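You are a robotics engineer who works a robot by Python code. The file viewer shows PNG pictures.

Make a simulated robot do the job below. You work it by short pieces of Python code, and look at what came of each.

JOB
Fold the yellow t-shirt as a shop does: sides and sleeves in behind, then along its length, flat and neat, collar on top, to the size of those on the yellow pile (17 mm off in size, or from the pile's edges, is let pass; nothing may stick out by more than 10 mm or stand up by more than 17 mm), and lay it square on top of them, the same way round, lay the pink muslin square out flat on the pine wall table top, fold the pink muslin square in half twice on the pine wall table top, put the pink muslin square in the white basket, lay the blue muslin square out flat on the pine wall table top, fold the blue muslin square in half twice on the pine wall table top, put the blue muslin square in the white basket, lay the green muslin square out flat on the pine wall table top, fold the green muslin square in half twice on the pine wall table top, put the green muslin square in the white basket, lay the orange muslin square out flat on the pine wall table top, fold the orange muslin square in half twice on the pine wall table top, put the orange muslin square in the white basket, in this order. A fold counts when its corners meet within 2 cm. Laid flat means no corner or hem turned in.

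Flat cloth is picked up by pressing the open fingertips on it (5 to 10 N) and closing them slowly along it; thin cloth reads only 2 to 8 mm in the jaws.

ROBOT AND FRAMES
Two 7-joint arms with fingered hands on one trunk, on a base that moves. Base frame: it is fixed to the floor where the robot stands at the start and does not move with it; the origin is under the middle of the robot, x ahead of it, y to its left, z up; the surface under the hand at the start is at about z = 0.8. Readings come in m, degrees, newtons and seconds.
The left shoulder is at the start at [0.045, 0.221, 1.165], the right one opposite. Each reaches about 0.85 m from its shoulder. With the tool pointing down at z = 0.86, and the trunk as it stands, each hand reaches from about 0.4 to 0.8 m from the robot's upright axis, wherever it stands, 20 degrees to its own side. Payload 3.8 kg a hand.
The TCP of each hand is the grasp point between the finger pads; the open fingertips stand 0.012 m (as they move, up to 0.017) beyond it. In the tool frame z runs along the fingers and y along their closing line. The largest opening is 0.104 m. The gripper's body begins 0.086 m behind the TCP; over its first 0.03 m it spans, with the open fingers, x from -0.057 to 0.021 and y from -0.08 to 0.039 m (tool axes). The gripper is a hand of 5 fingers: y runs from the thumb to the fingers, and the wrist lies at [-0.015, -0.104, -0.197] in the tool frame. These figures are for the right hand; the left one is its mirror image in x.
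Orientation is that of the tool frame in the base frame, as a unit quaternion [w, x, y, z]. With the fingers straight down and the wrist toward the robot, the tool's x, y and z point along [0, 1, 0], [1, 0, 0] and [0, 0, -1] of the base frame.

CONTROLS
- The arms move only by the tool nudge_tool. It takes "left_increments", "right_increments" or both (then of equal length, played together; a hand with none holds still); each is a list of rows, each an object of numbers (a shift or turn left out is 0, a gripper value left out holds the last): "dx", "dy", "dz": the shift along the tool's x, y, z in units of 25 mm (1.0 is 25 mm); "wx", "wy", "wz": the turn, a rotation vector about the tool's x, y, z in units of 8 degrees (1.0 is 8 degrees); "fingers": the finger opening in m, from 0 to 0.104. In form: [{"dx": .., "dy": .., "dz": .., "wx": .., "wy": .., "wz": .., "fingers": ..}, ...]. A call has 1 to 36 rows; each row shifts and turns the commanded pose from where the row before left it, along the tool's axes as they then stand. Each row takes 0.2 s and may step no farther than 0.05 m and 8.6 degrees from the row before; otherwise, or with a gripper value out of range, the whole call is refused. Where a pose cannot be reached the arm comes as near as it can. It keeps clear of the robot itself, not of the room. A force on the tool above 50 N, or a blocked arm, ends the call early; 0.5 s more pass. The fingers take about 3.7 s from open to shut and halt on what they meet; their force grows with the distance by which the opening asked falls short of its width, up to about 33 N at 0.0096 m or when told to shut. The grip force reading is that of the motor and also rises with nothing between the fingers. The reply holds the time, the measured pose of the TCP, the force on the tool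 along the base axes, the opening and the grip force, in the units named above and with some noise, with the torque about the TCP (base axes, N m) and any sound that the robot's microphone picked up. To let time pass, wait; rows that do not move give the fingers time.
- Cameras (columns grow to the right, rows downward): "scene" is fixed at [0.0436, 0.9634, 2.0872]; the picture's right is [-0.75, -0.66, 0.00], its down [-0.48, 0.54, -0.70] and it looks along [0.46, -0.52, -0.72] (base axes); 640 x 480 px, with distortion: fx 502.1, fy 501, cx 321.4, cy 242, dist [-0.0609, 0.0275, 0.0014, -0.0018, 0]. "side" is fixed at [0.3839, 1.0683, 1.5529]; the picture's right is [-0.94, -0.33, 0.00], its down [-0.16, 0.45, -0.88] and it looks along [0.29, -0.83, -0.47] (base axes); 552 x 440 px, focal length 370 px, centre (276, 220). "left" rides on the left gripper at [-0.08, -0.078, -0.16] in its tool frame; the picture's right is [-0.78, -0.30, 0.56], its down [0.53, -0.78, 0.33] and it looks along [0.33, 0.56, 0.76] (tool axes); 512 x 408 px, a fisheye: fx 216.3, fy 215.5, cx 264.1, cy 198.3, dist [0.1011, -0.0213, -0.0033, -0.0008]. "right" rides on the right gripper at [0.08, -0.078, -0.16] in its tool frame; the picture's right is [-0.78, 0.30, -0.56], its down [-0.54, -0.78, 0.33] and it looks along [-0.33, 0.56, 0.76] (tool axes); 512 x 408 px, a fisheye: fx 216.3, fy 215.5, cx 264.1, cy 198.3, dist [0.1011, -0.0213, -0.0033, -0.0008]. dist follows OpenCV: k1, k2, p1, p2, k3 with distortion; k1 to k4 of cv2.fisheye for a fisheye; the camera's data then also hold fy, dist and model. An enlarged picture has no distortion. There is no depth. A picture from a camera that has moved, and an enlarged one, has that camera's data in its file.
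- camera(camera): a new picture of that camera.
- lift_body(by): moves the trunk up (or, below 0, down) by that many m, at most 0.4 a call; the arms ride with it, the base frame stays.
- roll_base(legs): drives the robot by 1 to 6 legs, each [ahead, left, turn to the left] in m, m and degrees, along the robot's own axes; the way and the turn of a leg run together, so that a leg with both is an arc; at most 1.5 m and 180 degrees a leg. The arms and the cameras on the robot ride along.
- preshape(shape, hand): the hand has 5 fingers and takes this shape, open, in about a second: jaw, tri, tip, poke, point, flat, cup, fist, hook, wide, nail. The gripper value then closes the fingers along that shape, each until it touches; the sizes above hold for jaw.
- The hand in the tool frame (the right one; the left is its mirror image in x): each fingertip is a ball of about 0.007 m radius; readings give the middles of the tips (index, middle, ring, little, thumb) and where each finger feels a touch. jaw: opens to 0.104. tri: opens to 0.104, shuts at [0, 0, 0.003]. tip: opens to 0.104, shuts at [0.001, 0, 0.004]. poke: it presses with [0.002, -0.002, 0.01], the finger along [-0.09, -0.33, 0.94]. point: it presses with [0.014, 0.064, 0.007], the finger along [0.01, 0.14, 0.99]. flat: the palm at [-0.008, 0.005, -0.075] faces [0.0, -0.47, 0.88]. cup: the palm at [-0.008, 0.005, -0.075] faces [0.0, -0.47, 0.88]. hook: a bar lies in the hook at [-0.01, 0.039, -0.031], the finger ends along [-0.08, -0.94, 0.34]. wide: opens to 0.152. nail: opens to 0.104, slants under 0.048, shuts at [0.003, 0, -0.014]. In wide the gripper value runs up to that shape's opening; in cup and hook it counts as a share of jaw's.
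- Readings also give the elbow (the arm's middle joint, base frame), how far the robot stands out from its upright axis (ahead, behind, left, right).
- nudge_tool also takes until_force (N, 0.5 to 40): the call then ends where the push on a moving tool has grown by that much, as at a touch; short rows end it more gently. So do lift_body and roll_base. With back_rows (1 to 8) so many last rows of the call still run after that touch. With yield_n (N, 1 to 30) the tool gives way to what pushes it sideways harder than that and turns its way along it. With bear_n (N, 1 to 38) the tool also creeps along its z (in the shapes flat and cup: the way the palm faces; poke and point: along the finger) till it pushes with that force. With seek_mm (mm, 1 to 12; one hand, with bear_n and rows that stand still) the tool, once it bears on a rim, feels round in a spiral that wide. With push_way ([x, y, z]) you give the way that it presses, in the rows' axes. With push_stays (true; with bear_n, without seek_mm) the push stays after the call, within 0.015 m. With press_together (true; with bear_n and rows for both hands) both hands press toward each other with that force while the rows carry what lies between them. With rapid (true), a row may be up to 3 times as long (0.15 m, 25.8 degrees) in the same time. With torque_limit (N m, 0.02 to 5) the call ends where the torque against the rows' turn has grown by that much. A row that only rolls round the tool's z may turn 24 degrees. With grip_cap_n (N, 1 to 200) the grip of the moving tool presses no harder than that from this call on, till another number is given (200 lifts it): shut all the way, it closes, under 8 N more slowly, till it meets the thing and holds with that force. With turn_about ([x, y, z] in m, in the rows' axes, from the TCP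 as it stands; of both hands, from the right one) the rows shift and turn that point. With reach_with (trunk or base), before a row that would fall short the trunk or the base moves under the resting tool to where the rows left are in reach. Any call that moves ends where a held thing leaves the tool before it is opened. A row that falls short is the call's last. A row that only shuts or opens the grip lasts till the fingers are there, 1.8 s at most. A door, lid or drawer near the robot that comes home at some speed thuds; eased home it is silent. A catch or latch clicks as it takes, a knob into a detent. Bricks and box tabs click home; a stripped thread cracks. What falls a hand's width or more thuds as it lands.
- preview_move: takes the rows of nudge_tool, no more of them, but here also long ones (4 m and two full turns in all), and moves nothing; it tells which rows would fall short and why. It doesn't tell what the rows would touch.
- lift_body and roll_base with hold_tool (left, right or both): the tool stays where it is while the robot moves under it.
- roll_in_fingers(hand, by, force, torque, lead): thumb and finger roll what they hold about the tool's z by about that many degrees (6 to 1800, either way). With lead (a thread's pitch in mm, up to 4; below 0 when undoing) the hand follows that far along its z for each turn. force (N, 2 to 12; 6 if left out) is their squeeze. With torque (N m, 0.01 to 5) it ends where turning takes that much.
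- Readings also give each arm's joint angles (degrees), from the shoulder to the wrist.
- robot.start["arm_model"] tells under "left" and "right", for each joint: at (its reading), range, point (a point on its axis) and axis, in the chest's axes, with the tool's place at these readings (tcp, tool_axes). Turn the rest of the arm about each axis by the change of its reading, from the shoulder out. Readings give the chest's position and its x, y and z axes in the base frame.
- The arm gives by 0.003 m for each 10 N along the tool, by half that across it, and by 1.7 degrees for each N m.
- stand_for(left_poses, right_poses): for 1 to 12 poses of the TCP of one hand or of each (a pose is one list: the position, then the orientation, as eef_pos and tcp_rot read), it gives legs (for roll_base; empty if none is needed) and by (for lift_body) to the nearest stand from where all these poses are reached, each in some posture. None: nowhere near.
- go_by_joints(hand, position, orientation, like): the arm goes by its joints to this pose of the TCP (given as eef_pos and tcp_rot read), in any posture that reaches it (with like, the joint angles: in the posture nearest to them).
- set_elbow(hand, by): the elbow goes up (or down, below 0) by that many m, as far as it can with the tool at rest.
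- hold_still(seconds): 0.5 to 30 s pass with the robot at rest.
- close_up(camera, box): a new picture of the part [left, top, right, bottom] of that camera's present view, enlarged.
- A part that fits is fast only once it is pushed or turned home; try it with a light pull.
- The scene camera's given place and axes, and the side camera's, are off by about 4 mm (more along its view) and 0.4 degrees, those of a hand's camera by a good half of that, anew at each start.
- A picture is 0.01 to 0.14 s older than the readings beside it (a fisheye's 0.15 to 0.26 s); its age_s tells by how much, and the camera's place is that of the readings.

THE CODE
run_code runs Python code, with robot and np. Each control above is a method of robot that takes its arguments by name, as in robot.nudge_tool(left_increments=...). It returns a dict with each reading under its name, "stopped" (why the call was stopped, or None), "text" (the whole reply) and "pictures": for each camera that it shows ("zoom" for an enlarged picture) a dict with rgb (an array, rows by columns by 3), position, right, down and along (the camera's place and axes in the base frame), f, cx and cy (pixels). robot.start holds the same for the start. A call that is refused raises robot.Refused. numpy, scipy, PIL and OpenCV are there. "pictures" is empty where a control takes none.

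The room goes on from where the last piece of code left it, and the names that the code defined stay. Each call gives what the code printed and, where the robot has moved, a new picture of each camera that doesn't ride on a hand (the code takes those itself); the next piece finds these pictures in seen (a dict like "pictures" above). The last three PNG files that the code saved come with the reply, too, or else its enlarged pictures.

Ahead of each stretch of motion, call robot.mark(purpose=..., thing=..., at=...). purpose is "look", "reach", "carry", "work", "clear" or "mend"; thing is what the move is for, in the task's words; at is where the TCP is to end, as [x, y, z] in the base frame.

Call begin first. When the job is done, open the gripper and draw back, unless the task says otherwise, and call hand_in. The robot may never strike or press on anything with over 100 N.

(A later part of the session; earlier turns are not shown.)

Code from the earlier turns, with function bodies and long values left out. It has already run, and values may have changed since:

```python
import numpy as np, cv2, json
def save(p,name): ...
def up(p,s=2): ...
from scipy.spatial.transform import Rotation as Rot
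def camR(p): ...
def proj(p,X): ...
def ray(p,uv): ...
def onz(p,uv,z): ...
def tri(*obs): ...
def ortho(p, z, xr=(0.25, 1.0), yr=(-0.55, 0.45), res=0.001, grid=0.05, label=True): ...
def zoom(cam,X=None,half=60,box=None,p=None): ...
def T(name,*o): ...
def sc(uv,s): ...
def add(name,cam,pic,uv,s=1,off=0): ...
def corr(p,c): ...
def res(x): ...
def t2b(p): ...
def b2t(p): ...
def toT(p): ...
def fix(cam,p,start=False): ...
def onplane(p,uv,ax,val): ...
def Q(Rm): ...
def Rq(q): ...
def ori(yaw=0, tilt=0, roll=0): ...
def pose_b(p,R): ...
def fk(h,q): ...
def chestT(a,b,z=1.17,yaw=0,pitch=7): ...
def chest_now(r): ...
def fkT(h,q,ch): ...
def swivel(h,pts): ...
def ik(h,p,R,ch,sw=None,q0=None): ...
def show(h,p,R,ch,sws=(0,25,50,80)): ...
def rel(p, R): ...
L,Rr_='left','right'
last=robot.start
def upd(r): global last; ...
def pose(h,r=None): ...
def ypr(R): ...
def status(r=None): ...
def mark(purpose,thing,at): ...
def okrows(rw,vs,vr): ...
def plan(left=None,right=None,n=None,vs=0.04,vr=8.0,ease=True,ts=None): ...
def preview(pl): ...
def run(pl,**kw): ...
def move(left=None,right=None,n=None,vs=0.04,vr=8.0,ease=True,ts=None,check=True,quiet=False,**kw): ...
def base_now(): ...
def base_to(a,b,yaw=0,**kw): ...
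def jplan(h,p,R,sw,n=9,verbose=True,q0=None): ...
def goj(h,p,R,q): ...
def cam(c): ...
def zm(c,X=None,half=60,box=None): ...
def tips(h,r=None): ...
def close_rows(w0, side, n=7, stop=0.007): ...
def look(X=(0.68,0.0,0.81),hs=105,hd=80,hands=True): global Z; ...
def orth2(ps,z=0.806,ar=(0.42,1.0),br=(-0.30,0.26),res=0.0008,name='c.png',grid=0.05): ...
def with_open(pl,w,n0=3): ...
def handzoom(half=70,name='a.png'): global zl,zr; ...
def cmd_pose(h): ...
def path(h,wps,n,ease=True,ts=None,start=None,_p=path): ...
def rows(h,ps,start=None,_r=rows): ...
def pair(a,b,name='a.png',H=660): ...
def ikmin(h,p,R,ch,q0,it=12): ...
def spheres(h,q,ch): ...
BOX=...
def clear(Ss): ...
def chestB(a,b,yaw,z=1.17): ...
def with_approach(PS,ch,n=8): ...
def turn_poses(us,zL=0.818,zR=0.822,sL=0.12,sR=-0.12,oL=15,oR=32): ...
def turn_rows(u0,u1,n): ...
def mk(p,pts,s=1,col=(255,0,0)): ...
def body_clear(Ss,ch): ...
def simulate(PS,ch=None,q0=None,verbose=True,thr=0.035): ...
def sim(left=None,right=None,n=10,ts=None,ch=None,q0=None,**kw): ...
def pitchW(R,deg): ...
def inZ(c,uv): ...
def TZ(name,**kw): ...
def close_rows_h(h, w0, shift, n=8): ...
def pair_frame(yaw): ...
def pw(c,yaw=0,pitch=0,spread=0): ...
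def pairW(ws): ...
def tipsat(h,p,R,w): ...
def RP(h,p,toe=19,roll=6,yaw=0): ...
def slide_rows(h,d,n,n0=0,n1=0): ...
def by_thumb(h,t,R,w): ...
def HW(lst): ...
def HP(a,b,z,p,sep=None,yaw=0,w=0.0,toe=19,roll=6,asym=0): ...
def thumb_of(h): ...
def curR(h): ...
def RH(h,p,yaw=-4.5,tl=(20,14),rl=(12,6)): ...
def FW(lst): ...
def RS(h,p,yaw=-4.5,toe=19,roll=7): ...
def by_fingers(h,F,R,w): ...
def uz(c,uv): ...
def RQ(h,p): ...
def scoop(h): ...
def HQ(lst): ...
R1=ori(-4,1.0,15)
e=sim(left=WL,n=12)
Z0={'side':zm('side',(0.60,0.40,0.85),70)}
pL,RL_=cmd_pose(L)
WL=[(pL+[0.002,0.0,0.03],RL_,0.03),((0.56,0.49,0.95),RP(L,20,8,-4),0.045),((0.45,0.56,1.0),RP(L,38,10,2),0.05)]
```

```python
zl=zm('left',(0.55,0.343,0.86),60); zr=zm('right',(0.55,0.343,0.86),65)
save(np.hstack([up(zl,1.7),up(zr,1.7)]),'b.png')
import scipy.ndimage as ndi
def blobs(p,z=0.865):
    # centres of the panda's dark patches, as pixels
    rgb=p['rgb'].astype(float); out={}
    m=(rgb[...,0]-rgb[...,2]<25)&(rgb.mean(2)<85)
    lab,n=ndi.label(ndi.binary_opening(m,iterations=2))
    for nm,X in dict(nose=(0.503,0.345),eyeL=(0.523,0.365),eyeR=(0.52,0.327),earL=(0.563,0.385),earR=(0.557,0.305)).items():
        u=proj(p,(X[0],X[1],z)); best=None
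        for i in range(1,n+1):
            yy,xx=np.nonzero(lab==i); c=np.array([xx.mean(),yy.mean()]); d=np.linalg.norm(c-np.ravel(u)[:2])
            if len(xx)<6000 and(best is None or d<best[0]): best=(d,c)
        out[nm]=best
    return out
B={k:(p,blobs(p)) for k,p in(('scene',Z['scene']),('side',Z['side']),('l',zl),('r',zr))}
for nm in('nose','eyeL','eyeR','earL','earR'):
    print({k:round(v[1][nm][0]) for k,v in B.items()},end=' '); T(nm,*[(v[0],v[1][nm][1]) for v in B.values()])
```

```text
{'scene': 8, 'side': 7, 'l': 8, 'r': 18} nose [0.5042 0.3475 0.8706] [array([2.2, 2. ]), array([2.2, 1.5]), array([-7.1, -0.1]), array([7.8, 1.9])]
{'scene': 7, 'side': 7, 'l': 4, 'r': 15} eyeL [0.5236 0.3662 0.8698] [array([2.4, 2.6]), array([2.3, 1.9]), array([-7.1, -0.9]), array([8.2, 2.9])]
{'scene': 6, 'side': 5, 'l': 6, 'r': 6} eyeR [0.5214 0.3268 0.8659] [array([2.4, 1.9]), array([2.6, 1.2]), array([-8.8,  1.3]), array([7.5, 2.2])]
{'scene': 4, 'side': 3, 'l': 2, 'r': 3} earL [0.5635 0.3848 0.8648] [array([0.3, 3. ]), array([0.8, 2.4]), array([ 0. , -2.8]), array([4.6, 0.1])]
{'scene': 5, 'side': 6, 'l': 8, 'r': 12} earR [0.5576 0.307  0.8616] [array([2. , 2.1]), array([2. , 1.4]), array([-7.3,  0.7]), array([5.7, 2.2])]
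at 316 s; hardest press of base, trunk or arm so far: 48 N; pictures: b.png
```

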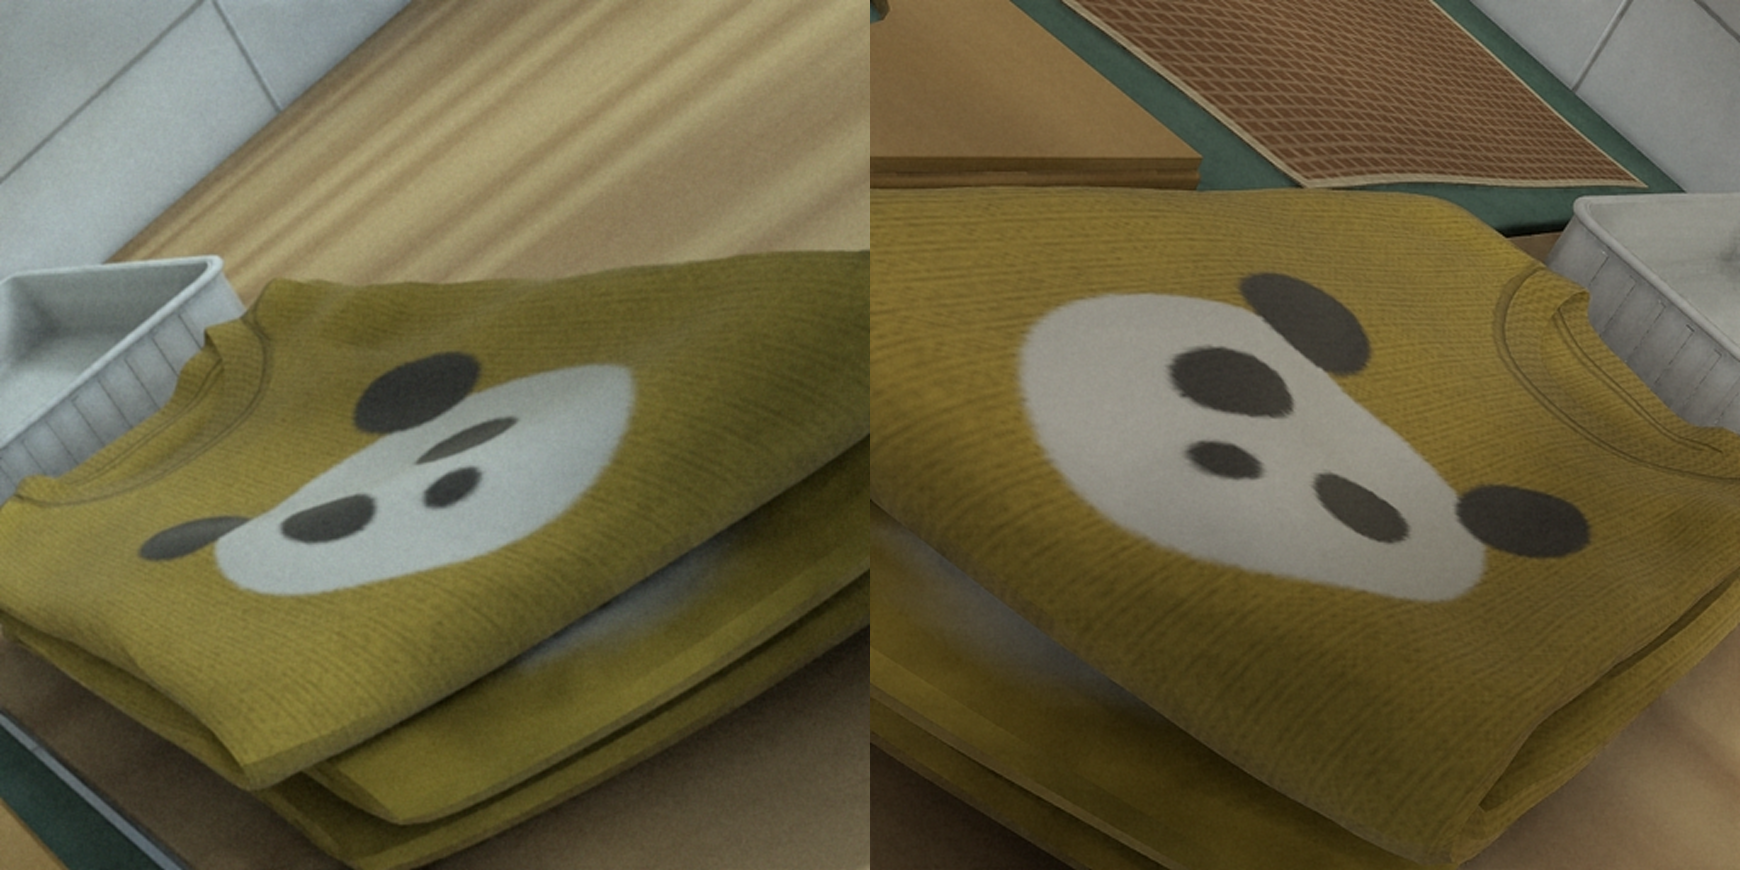

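```python
MUS=dict(pink=(0.865,-0.18,1.16),blue=(0.89,0.08,1.16),green=(0.85,0.25,1.16),orange=(0.85,0.41,1.16))
def two(X,hs,hd,name):
    global Z
    Z={'scene':zm('scene',X,hs),'side':zm('side',X,hd)}
    save(np.hstack([cv2.resize(Z['scene']['rgb'],(880,660),interpolation=cv2.INTER_CUBIC),cv2.resize(Z['side']['rgb'],(828,660),interpolation=cv2.INTER_CUBIC)]),name); return dict(Z)
ZM={}
ZM['pink']=two(MUS['pink'],36,28,'a.png'); ZM['blue']=two(MUS['blue'],42,36,'b.png')
save(np.hstack([ortho(ZM['pink']['scene'],1.155,(0.74,1.0),(-0.30,-0.05),0.0004,0.05),ortho(ZM['pink']['side'],1.155,(0.74,1.0),(-0.30,-0.05),0.0004,0.05)]),'c.png')
```

```text
at 316 s; hardest press of base, trunk or arm so far: 48 N; pictures: a.png, b.png, c.png
```

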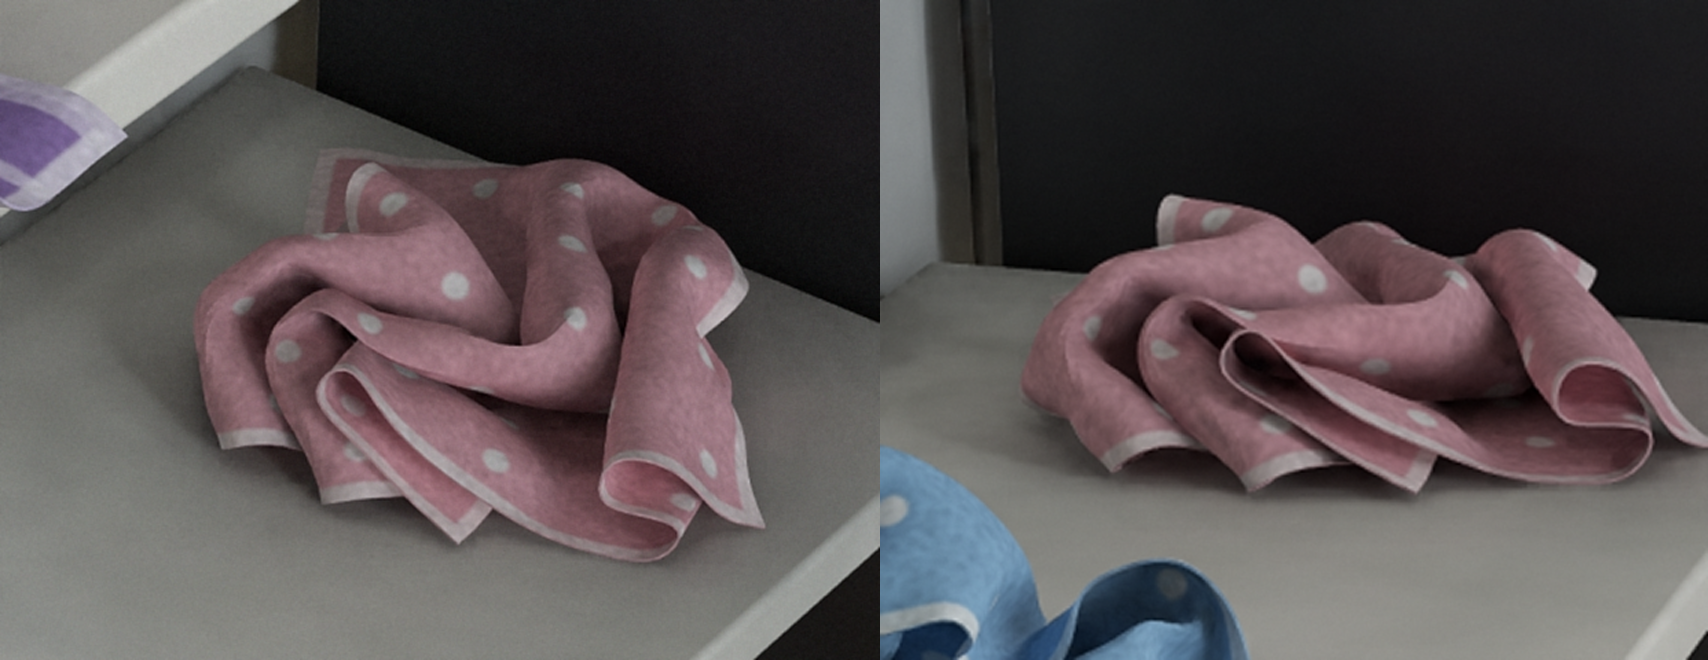

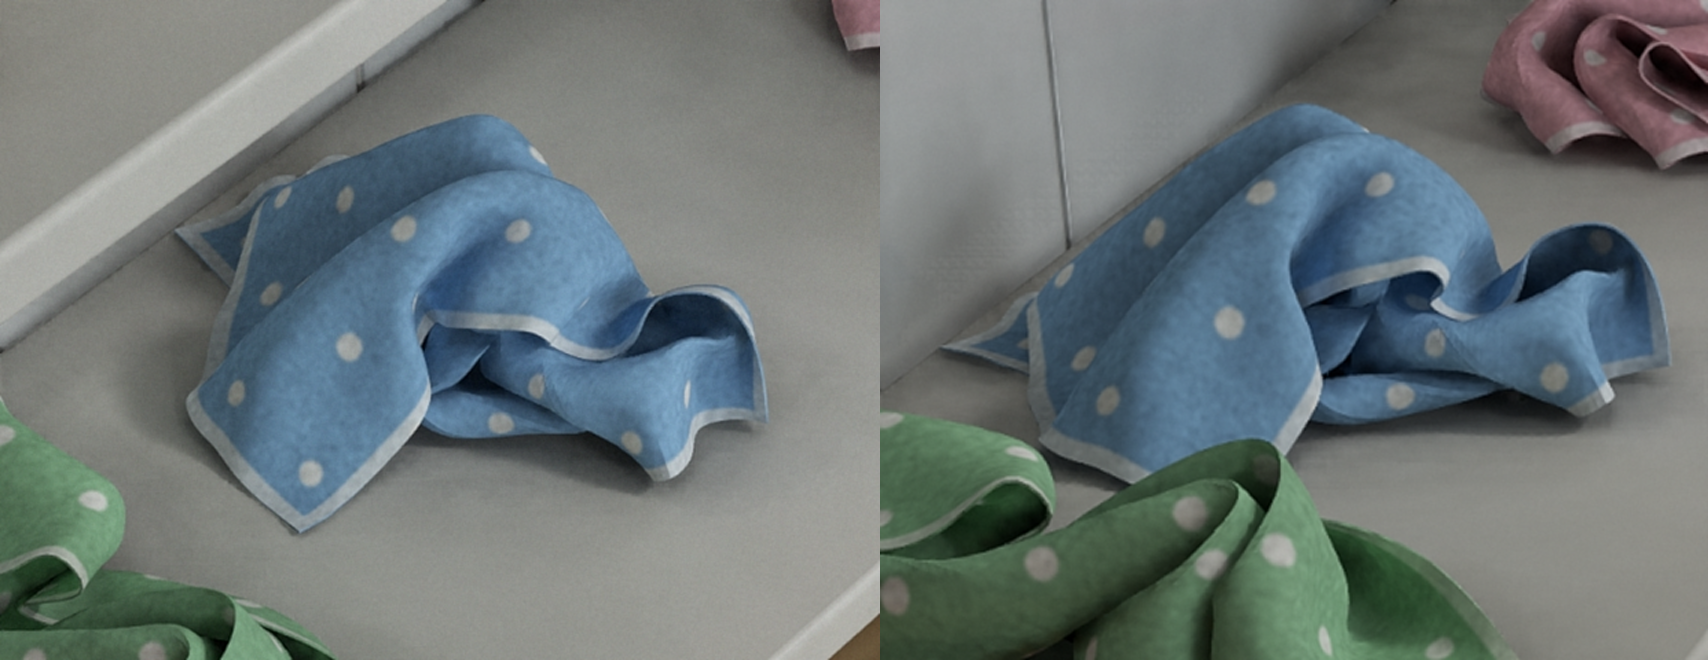

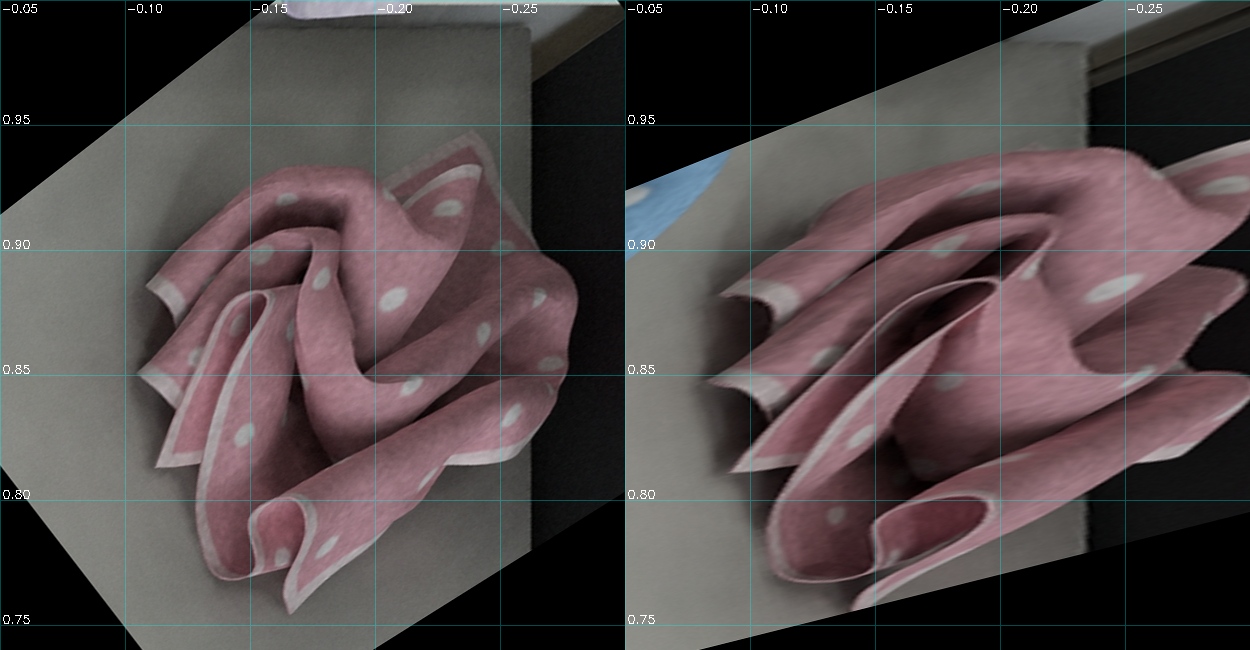

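```python
Z=ZM['pink']
TZ('C1',scene=(764,526),side=(1707,446)); TZ('C2',scene=(459,543),side=(1420,491)); TZ('C4?',scene=(221,448),side=(1115,472)); TZ('hem fold',scene=(324,502),side=(1252,491))
TZ('loop top',scene=(345,366),side=(1245,331)); TZ('roll top',scene=(650,455),side=(1600,361)); TZ('dot',scene=(455,286),side=(1311,278))
for n,uv in(('C1',(764,526)),('C2',(459,543)),('C3',(319,150)),('C4',(221,448))):
    p,u=inZ('scene',uv); print(n,onz(p,u,1.142).round(3))
ZM['green']=two(MUS['green'],46,44,'a.png'); ZM['orange']=two(MUS['orange'],50,52,'b.png')
print(robot.stand_for(right_poses=[list(t2b([0.78,-0.17,1.155]))+list(np.roll(Rot.from_matrix(Rot.from_euler('z',4.35,degrees=True).as_matrix()@ori(0,0,0)).as_quat(),1))])['text'])
```

```text
C1 [ 0.766  -0.1852  1.1398] [array([-1.1, -1.4]), array([2. , 1.3])]
C2 [ 0.8204 -0.1245  1.1442] [array([1.1, 1. ]), array([-0.7, -0.5])]
C4? [ 0.8943 -0.1208  1.1437] [array([1.8, 1.6]), array([-1.5, -1.1])]
hem fold [ 0.86   -0.1196  1.1424] [array([1.3, 1.2]), array([-0.9, -0.7])]
loop top [ 0.8647 -0.133   1.176 ] [array([0.5, 0.3]), array([ 0.1, -0. ])]
roll top [ 0.7863 -0.1593  1.1673] [array([0.5, 0.3]), array([ 0.1, -0. ])]
dot [ 0.8643 -0.1825  1.1745] [array([0.2, 0.1]), array([0.4, 0.2])]
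C1 [ 0.764 -0.182  1.142]
C2 [ 0.823 -0.127  1.142]
C3 [ 0.96  -0.255  1.142]
C4 [ 0.897 -0.123  1.142]
legs: [[0.3, -0.075, 0.0]]
by: 0.0
at 316 s; hardest press of base, trunk or arm so far: 48 N; pictures: scene, side, a.png, b.png
```

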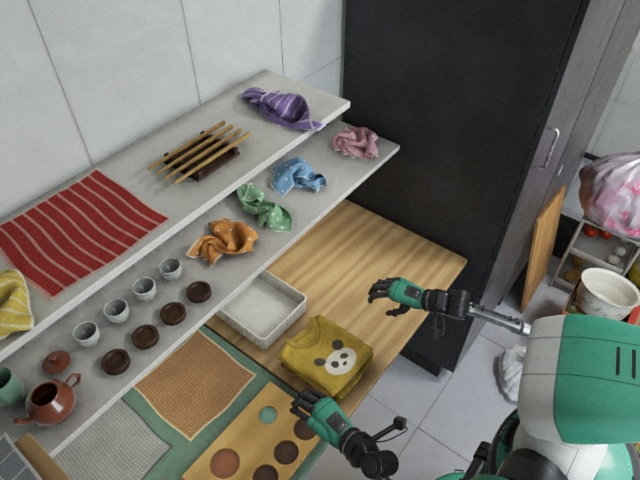

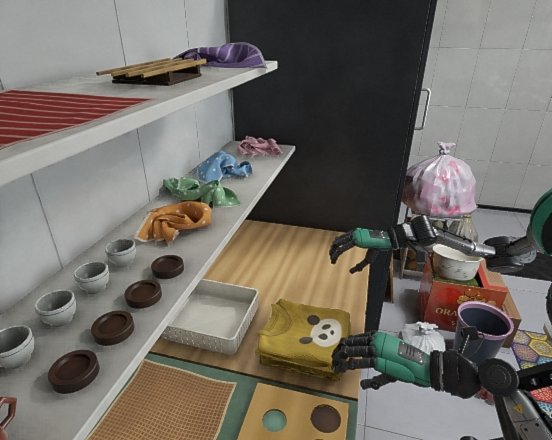

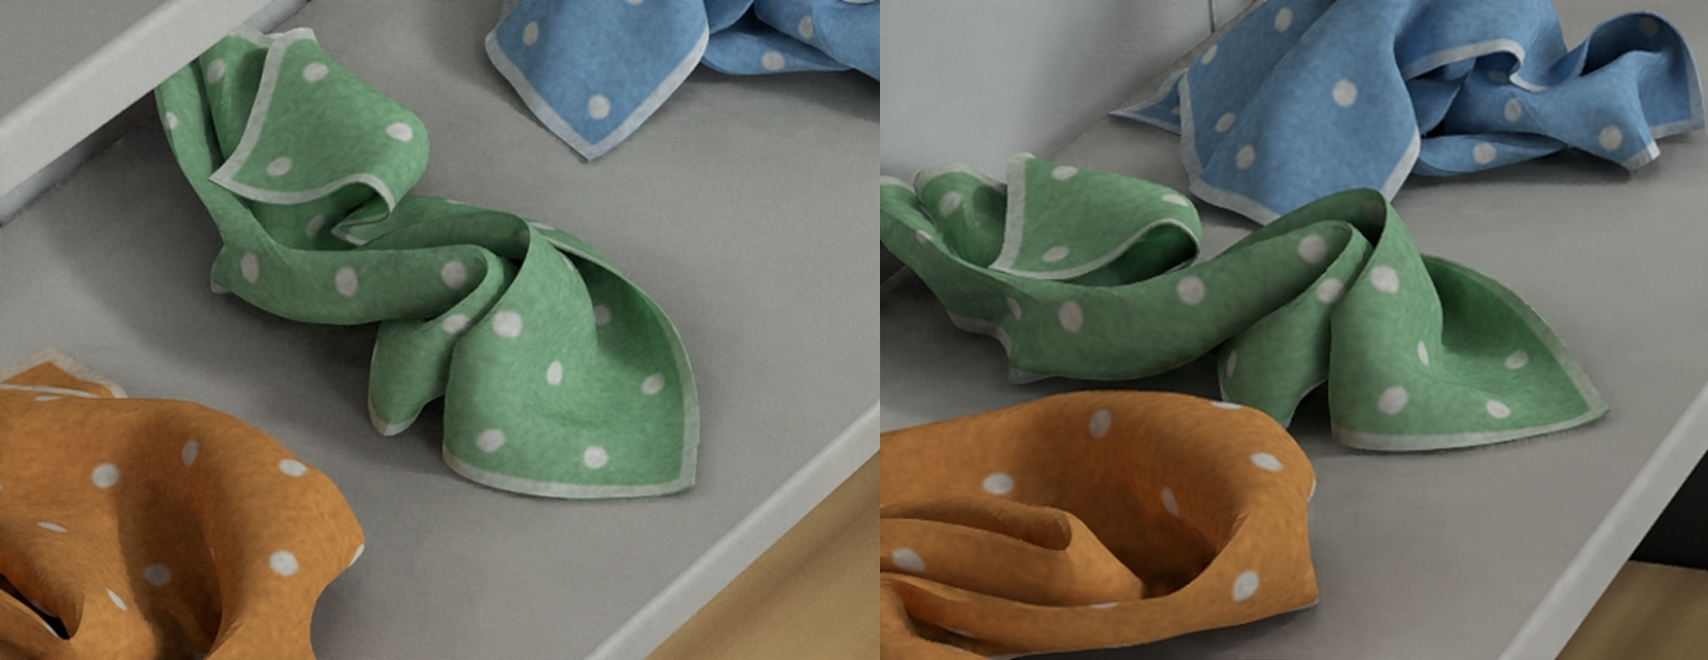

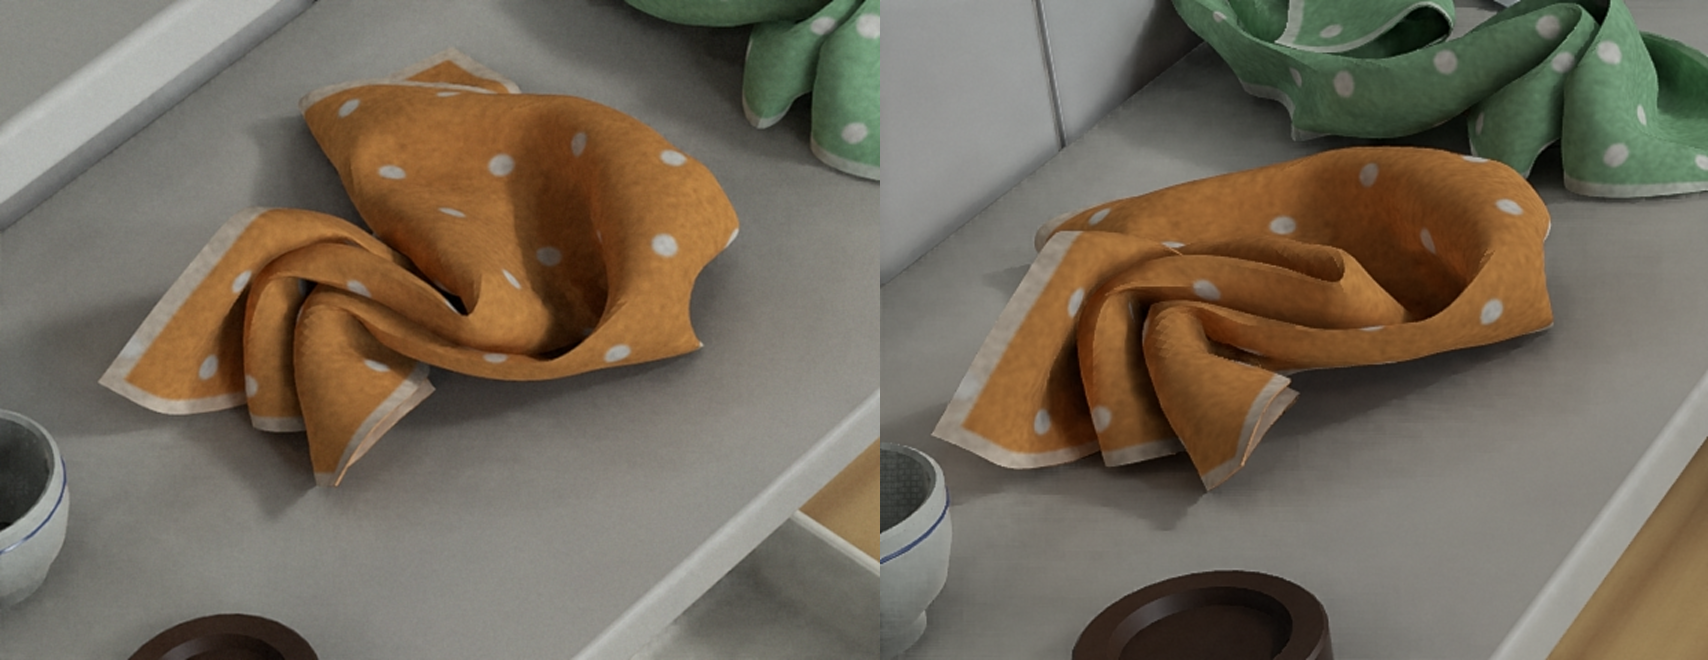

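```python
print(BOX)
print(robot.start['arm_model']['right']['range'], robot.start['arm_model']['right']['slides'])
qn={h:np.array(last[h+'_joint angles']) for h in(L,Rr_)}
for zc in(1.32,1.40):
  for ba,bb,yw,hy in((0.12,0.20,0,-10),(0.12,0.26,0,-15),(0.16,0.26,-10,-20),(0.10,0.22,0,-25)):
    print('---',zc,ba,bb,yw,hy)
    ch=chestB(ba,bb,yw,zc)
    e=sim(right=[((0.72,-0.12,1.22),ori(hy/2,15,0),0.03),((0.772,-0.186,1.19),ori(hy,1,0),0.022),((0.772,-0.186,1.152),ori(hy,1,0),0.022)],n=14,ch=ch,q0=qn,thr=0.045)
```

```text
{'fridge': ([0.339, -1.0, 0], [1.0, -0.295, 1.7]), 'shelf': ([0.745, -0.28, 1.112], [1.01, 1.5, 1.141]), 'shelf2': ([0.715, 0.05, 1.435], [1.01, 1.5, 1.465]), 'table': ([0.426, -0.28, 0.76], [1.01, 1.5, 0.8]), 'basket': ([0.733, 0.218, 0.8], [0.945, 0.424, 0.861]), 'pile': ([0.457, 0.253, 0.8], [0.68, 0.432, 0.836]), 'wall': ([1.003, -1, 0], [1.2, 2, 3])}
[[-66.0, 170.0], [-23.0, 147.0], [-147.0, 147.0], [2.0, 144.0], [-164.0, 164.0], [-115.0, 115.0], [-172.0, 172.0]] [False, False, False, False, False, False, False]
--- 1.32 0.12 0.2 0 -10
err {'right': 0} arm-arm (0.227, 'cam', 'cam', 0) {('right', 'fridge'): (0.005, 'elbow', 6), ('right', 'shelf'): (0.036, 'knuck', 13)}
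   right [ 61.  38. -19.  76.  35. -84.  14.] sw37 E [ 0.37 -0.19  1.2 ]
--- 1.32 0.12 0.26 0 -15
err {'right': 0} arm-arm (0.233, 'cam', 'cam', 0) {('right', 'fridge'): (0.044, 'knuck', 12), ('right', 'shelf'): (0.036, 'knuck', 13)}
   right [ 63.  42. -19.  69.  36. -81.  13.] sw39 E [ 0.36 -0.15  1.21]
--- 1.32 0.16 0.26 -10 -20
err {'right': 0} arm-arm (0.224, 'cam', 'cam', 0) {('right', 'fridge'): (0.043, 'knuck', 11), ('right', 'shelf'): (0.036, 'knuck', 13)}
   right [ 66.  31. -24.  71.  30. -83.  18.] sw36 E [ 0.37 -0.14  1.21]
--- 1.32 0.1 0.22 0 -25
err {'right': 0} arm-arm (0.228, 'cam', 'cam', 0) {('right', 'fridge'): (0.036, 'elbow', 6), ('right', 'shelf'): (0.036, 'knuck', 13)}
   right [ 65.  33. -20.  68.  23. -85.  25.] sw34 E [ 0.37 -0.15  1.21]
--- 1.4 0.12 0.2 0 -10
err {'right': 0} arm-arm (0.23, 'cam', 'cam', 0) {('right', 'fridge'): (0.012, 'elbow', 8), ('right', 'shelf'): (0.036, 'knuck', 13)}
   right [ 52.  37. -18.  75.  33. -75.  15.] sw39 E [ 0.35 -0.19  1.25]
--- 1.4 0.12 0.26 0 -15
err {'right': 0} arm-arm (0.235, 'cam', 'cam', 0) {('right', 'fridge'): (0.044, 'knuck', 12), ('right', 'shelf'): (0.036, 'knuck', 13)}
   right [ 54.  41. -18.  68.  34. -72.  13.] sw40 E [ 0.35 -0.14  1.26]
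--- 1.4 0.16 0.26 -10 -20
err {'right': 0} arm-arm (0.228, 'cam', 'cam', 0) {('right', 'fridge'): (0.043, 'knuck', 11), ('right', 'shelf'): (0.036, 'knuck', 13)}
   right [ 57.  30. -23.  70.  28. -75.  18.] sw37 E [ 0.35 -0.14  1.25]
--- 1.4 0.1 0.22 0 -25
err {'right': 0} arm-arm (0.23, 'cam', 'cam', 0) {('right', 'fridge'): (0.042, 'knuck', 12), ('right', 'shelf'): (0.036, 'knuck', 13)}
   right [ 56.  32. -18.  67.  20. -77.  26.] sw34 E [ 0.35 -0.15  1.25]
at 316 s; hardest press of base, trunk or arm so far: 48 N; pictures: none, as the robot has not moved
```

```python
BOX['pile']=([0.457,0.253,0.8],[0.695,0.44,0.875])
ch=chestB(0.11,0.23,0,1.29)
Rp=ori(-15,1,0)
WR=[((0.67,-0.04,1.19),ori(0,20,0),0.035),((0.745,-0.16,1.215),ori(-12,6,0),0.024),((0.771,-0.187,1.192),Rp,0.022)]
e=sim(right=WR+[((0.772,-0.187,1.152),Rp,0.022)],n=16,ch=ch,q0=qn,thr=0.045)
mark('reach','pink muslin square',(0.772,-0.187,1.152))
upd(robot.lift_body(by=0.12)); status()
base_to(0.11,0.23,0)
e=sim(right=WR,n=16,thr=0.045)
assert min(v[0] for k,v in e[2].items() if k[1] in('shelf','fridge'))>0.02
move(right=WR,n=12)
look((0.79,-0.18,1.16),40,32)
print(tips(Rr_).round(3))
```

```text
err {'right': 0} arm-arm (0.222, 'cam', 'cam', 0) {('right', 'fridge'): (0.034, 'elbow', 7), ('right', 'shelf'): (0.036, 'knuck', 15)}
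   right [ 68.  37. -19.  68.  32. -85.  14.] sw35 E [ 0.37 -0.16  1.19]
t 318.0 base [-0.043  0.386] -0.05 chest z 1.292
  left [0.45   0.5606 1.1179] ytr [-9.3 37.3  4.6] w 0.0486 g 0.0 F [-0.7  0.1  0.4] E [0.02 0.77 1.05] sw36 [  5  34 -12 136   6 -58  26]
  right [0.5005 0.1895 1.0876] ytr [12.2 33.9 -3.5] w 0.049 g 0.0 F [-0.  -0.6  0.4] E [0.04 0.   1.06] sw38 [ 12  35 -12 122  17 -51  19]
t 320.2 base [0.109 0.23 ] 0.25 chest z 1.292
  left [0.6008 0.4059 1.1191] ytr [-9.  37.4  4.6] w 0.0486 g 0.1 F [-0.7 -0.   0.4] E [0.17 0.61 1.05] sw36 [  5  34 -12 136   6 -58  26]
  right [0.6543 0.0364 1.0881] ytr [12.6 33.9 -3.4] w 0.049 g 0.1 F [ 0.1 -0.8  0. ] E [ 0.2  -0.15  1.06] sw37 [ 12  35 -12 123  17 -52  19]
err {'right': 0} arm-arm (0.221, 'cam', 'cam', 0) {('right', 'fridge'): (0.043, 'knuck', 15)}
   right [ 71.  31. -18.  57.  27. -85.   9.] sw28 E [ 0.38 -0.14  1.23]
t 323.8 base [0.109 0.23 ] 0.25 chest z 1.292
  left [0.5994 0.4078 1.1199] ytr [-8.9 37.4  4.5] w 0.0486 g 0.1 F [-0.8  0.1  0.4] E [0.17 0.61 1.05] sw36 [  5  34 -12 136   6 -58  26]
  right [ 0.7696 -0.1866  1.1938] ytr [-14.9   1.1   0.1] w 0.022 g 0.1 F [ 0.1 -0.4  0.1] E [ 0.37 -0.14  1.23] sw28 [ 72  32 -18  57  27 -85   9]
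[[ 0.789 -0.185  1.19 ]
 [ 0.784 -0.202  1.19 ]
 [ 0.78  -0.217  1.194]
 [ 0.778 -0.233  1.206]
 [ 0.752 -0.182  1.191]]
at 324 s; hardest press of base, trunk or arm so far: 48 N; pictures: scene, side, a.png, b.png
```

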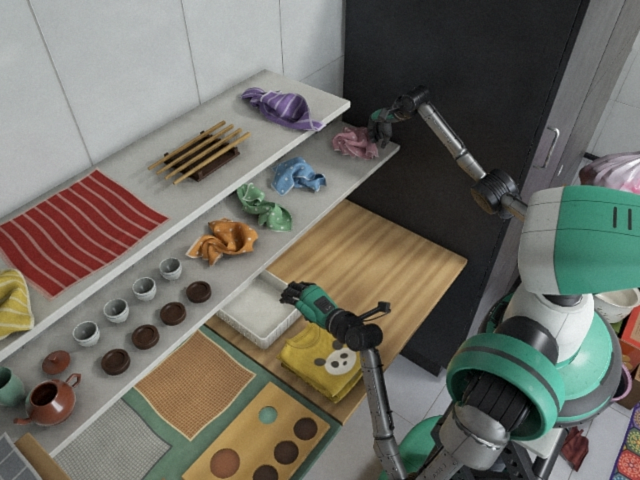

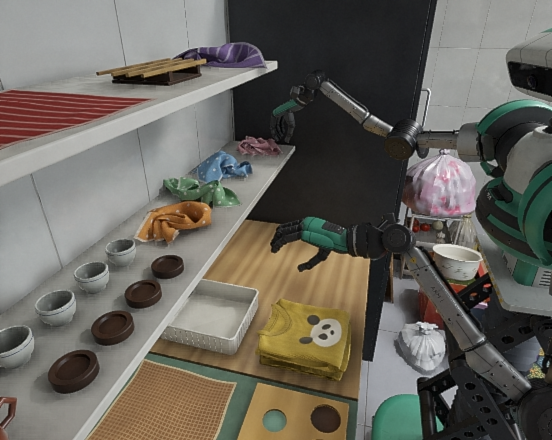

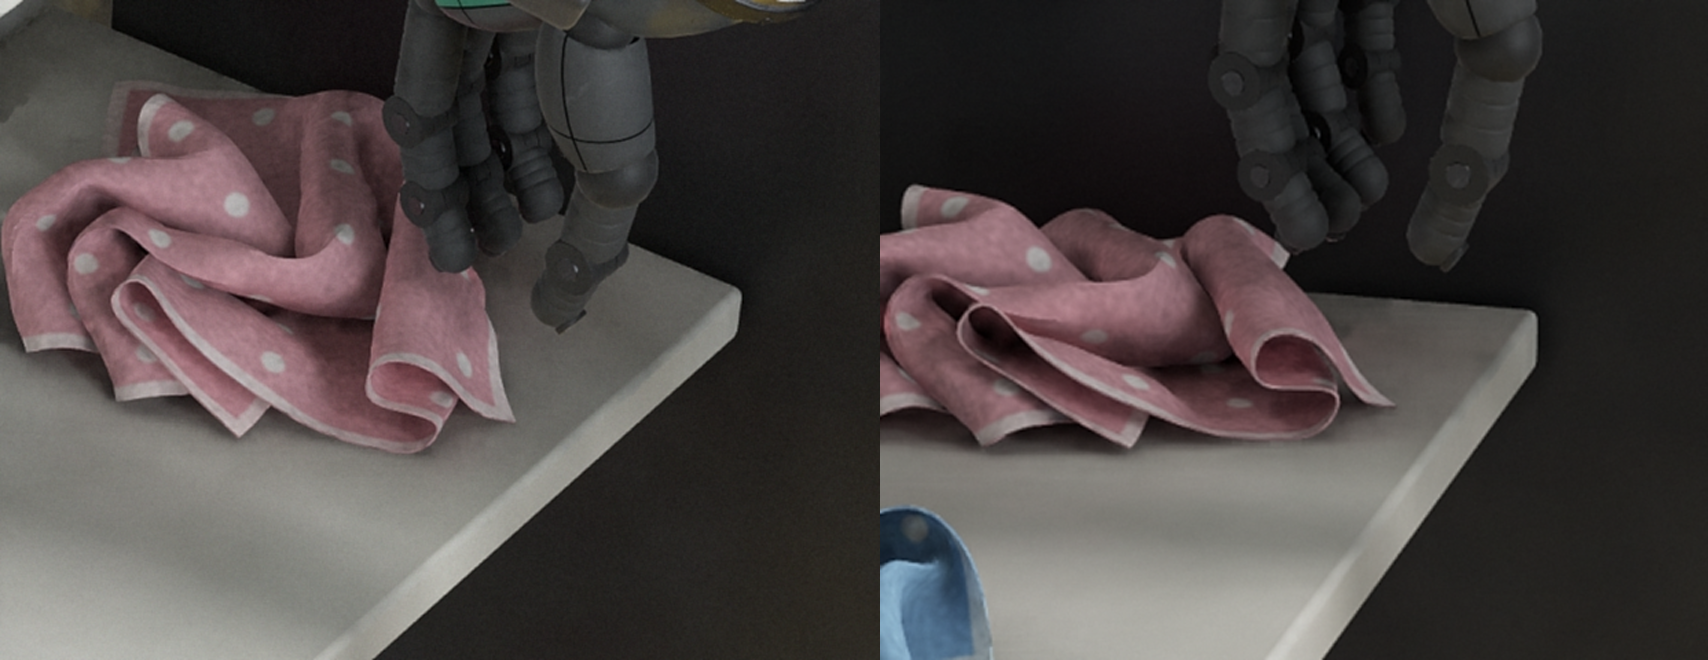

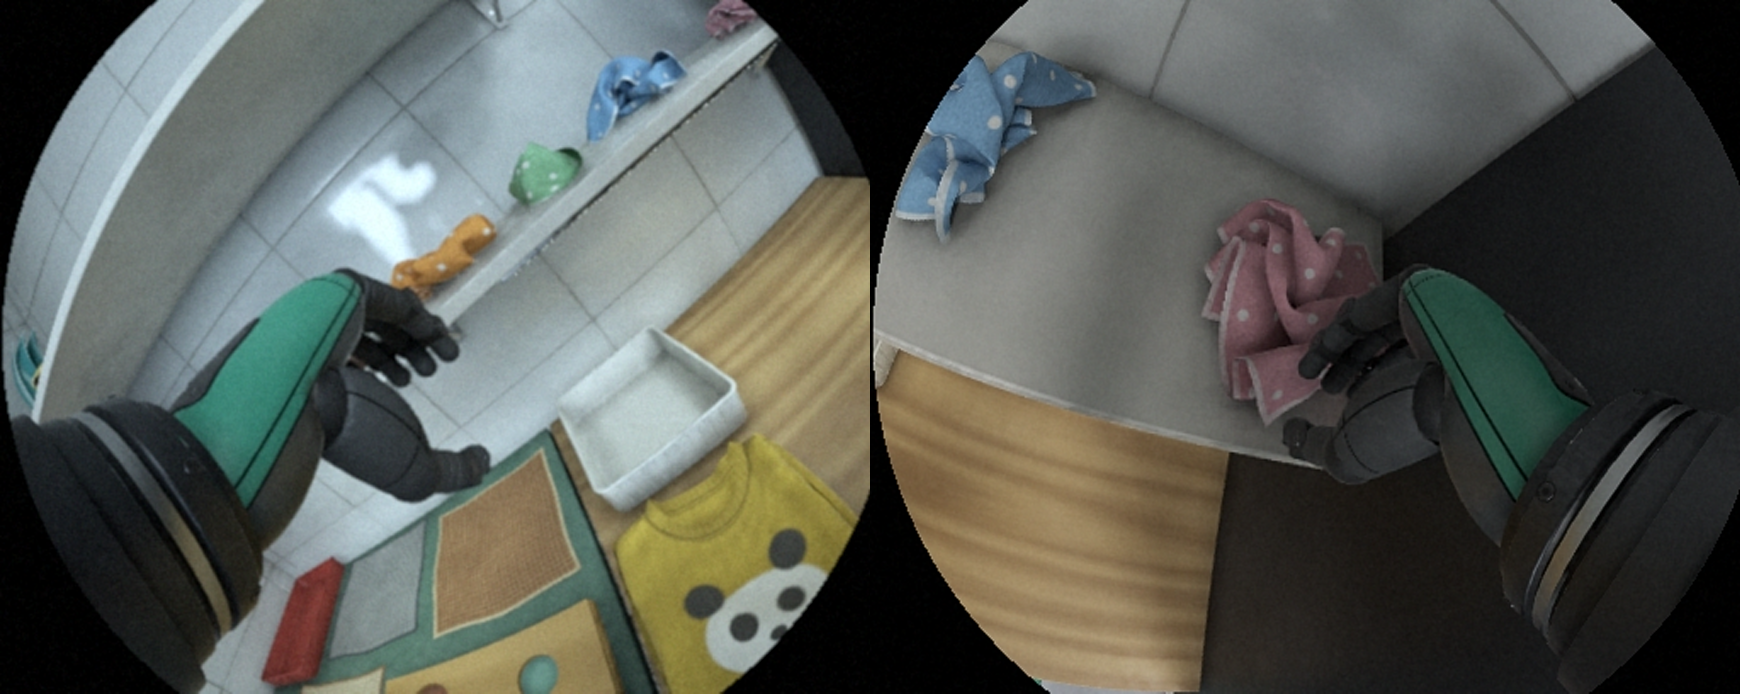

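```python
status()
print(tips('right'))
look(np.array([0.775,-0.18,1.145]),40,50,hands=True)
```

```text
t 323.8 base [0.109 0.23 ] 0.25 chest z 1.292
  left [0.5994 0.4078 1.1199] ytr [-8.9 37.4  4.5] w 0.0486 g 0.1 F [-0.8  0.1  0.4] E [0.17 0.61 1.05] sw36 [  5  34 -12 136   6 -58  26]
  right [ 0.7696 -0.1866  1.1938] ytr [-14.9   1.1   0.1] w 0.022 g 0.1 F [ 0.1 -0.4  0.1] E [ 0.37 -0.14  1.23] sw28 [ 72  32 -18  57  27 -85   9]
[[ 0.7887 -0.1852  1.1901]
 [ 0.7838 -0.2017  1.1897]
 [ 0.78   -0.2173  1.1939]
 [ 0.7782 -0.2333  1.206 ]
 [ 0.7516 -0.1818  1.1905]]
at 324 s; hardest press of base, trunk or arm so far: 48 N; pictures: a.png, b.png
```

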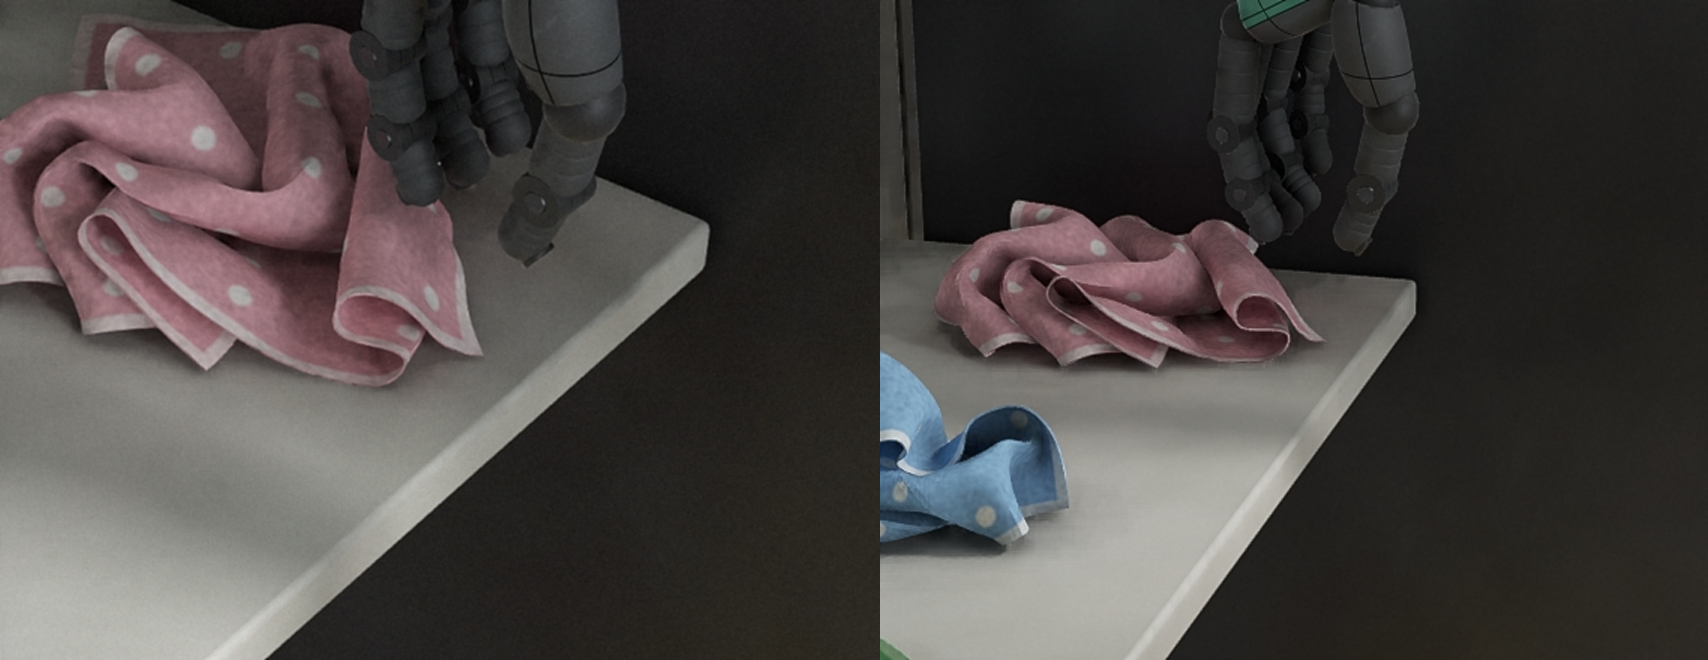

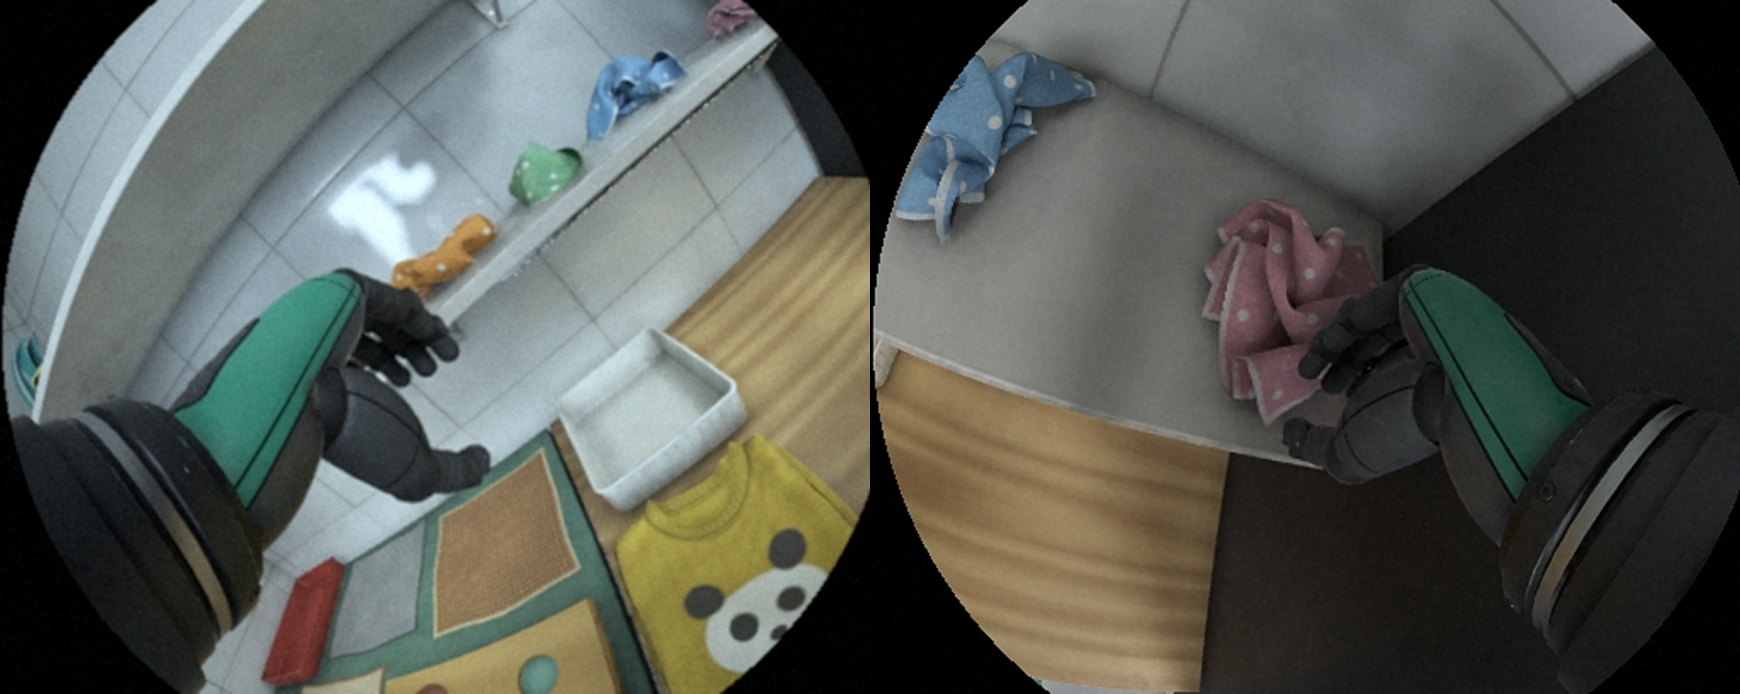

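```python
TZ('C1',scene=(482,355),side=(1326,342))
TZ('C1',scene=(482,355),side=(1326,342),right=(1267,424))
TZ('thumb',scene=(522,238),side=(1353,235))
TZ('index',scene=(420,184),side=(1265,226))
```

```text
C1 [ 0.7635 -0.1828  1.1411] [array([0.4, 0.3]), array([ 0., -0.])]
C1 [ 0.7649 -0.1861  1.1396] [array([ 1.7, -1.6]), array([-0.9,  0.6]), array([-0.4,  0.3])]
thumb [ 0.7513 -0.1773  1.19  ] [array([0.8, 0.7]), array([-0.2, -0.2])]
index [ 0.7904 -0.1838  1.1888] [array([-0.2, -0.3]), array([0.5, 0.3])]
at 324 s; hardest press of base, trunk or arm so far: 48 N; pictures: none, as the robot has not moved
```

```python
mark('reach','pink muslin square',(0.771,-0.187,1.153))
r=move(right=[((0.771,-0.187,1.160),Rp,0.022)],n=4,quiet=True)
r=move(right=[((0.771,-0.187,1.150),Rp,0.022)],n=3,until_force=2.0,ease=False)
print(r['stopped']); print(r['text'][:1500])
look(np.array([0.775,-0.18,1.145]),40,50,hands=False)
```

```text
STOPPED stopped in row 3 (right hand): the force on the tool changed by as much as was asked; the commanded pose now lies on the row's line, as far along as the tool got
t 326.2 base [0.109 0.23 ] 0.25 chest z 1.292
  left [0.5994 0.4078 1.1198] ytr [-8.9 37.4  4.5] w 0.0486 g 0.1 F [-1.  -0.   0.5] E [0.17 0.61 1.05] sw36 [  5  34 -12 136   6 -58  26]
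  right [ 0.7712 -0.1873  1.1541] ytr [-14.9   0.8  -0.3] w 0.022 g 0.1 F [ 0.1 -0.3  1.1] E [ 0.37 -0.14  1.21] sw29 [ 66  32 -17  58  27 -82  10]
stopped in row 3 (right hand): the force on the tool changed by as much as was asked; the commanded pose now lies on the row's line, as far along as the tool got
time: 326.2
left_eef_pos: [0.5667, 0.4521, 1.1198]
left_tcp_rot: [0.21, 0.704, 0.633, 0.245]
left_force: [-1.0, -0.1, 0.5]
left_ft_torque: [0.03, -0.02, 0.03]
left_width: 0.0486
left_gripper_force: 0.1
left_shape: jaw
left_fingertips: [[-0.0058, 0.0316, 0.0045], [0.0107, 0.0319, 0.004], [0.0282, 0.0328, 0.0002], [0.0424, 0.0339, -0.0116], [0.0001, -0.0326, 0.0028]]
left_joint angles: [4.8, 34.3, -11.9, 136.5, 6.2, -57.8, 26.1]
left_elbow: [0.1199, 0.6211, 1.049]
right_eef_pos: [0.7832, -0.1283, 1.1541]
right_tcp_rot: [0.007, 0.769, 0.639, 0.002]
right_force: [0.1, -0.3, 1.1]
right_ft_torque: [0.06, 0.0, 0.03]
right_width: 0.022
right_gripper_force: 0.1
right_shape: jaw
right_fingertips: [[0.0063, 0.018, 0.0041], [-0.0109, 0.0175, 0.0044], [-0.027, 0.018, 0.0002], [-0.0429, 0.0206, -0.0119], [0.0, -0.0187, 0.0029]]
right_joint angles: [66.5, 31.7, -17.4, 58.2, 26.6, -82.2, 9.6]
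right_elbow: [0.377, -0.109, 1.2111]
right joints allow a turn about the tool's z of: [60.0, -40.0]
trunk travel left (down, up): [-0.363, 0.094]
robot x, y, heading: [0.0911, 0.2376, 4.6]
stands out: [0.72, 0.35, 0.46, 0.48]
chest position: [0.0674, 0.2352, 1.292]
chest axes: [[0.9965, 0.0793, -0.0248], [-0.0793, 0.9968, -0.0001], [0.0247, 0.002, 0.9997]]
hardest press of base, trunk or arm so far: 48 N
stops so far: 2
stopped in row 3 (right hand): the force on the tool changed by as much as was asked; the commanded pose now lies on the row's line, as far along as the tool got
at 326 s; hardest press of base, trunk or arm so far: 48 N; pictures: scene, side, a.png
```

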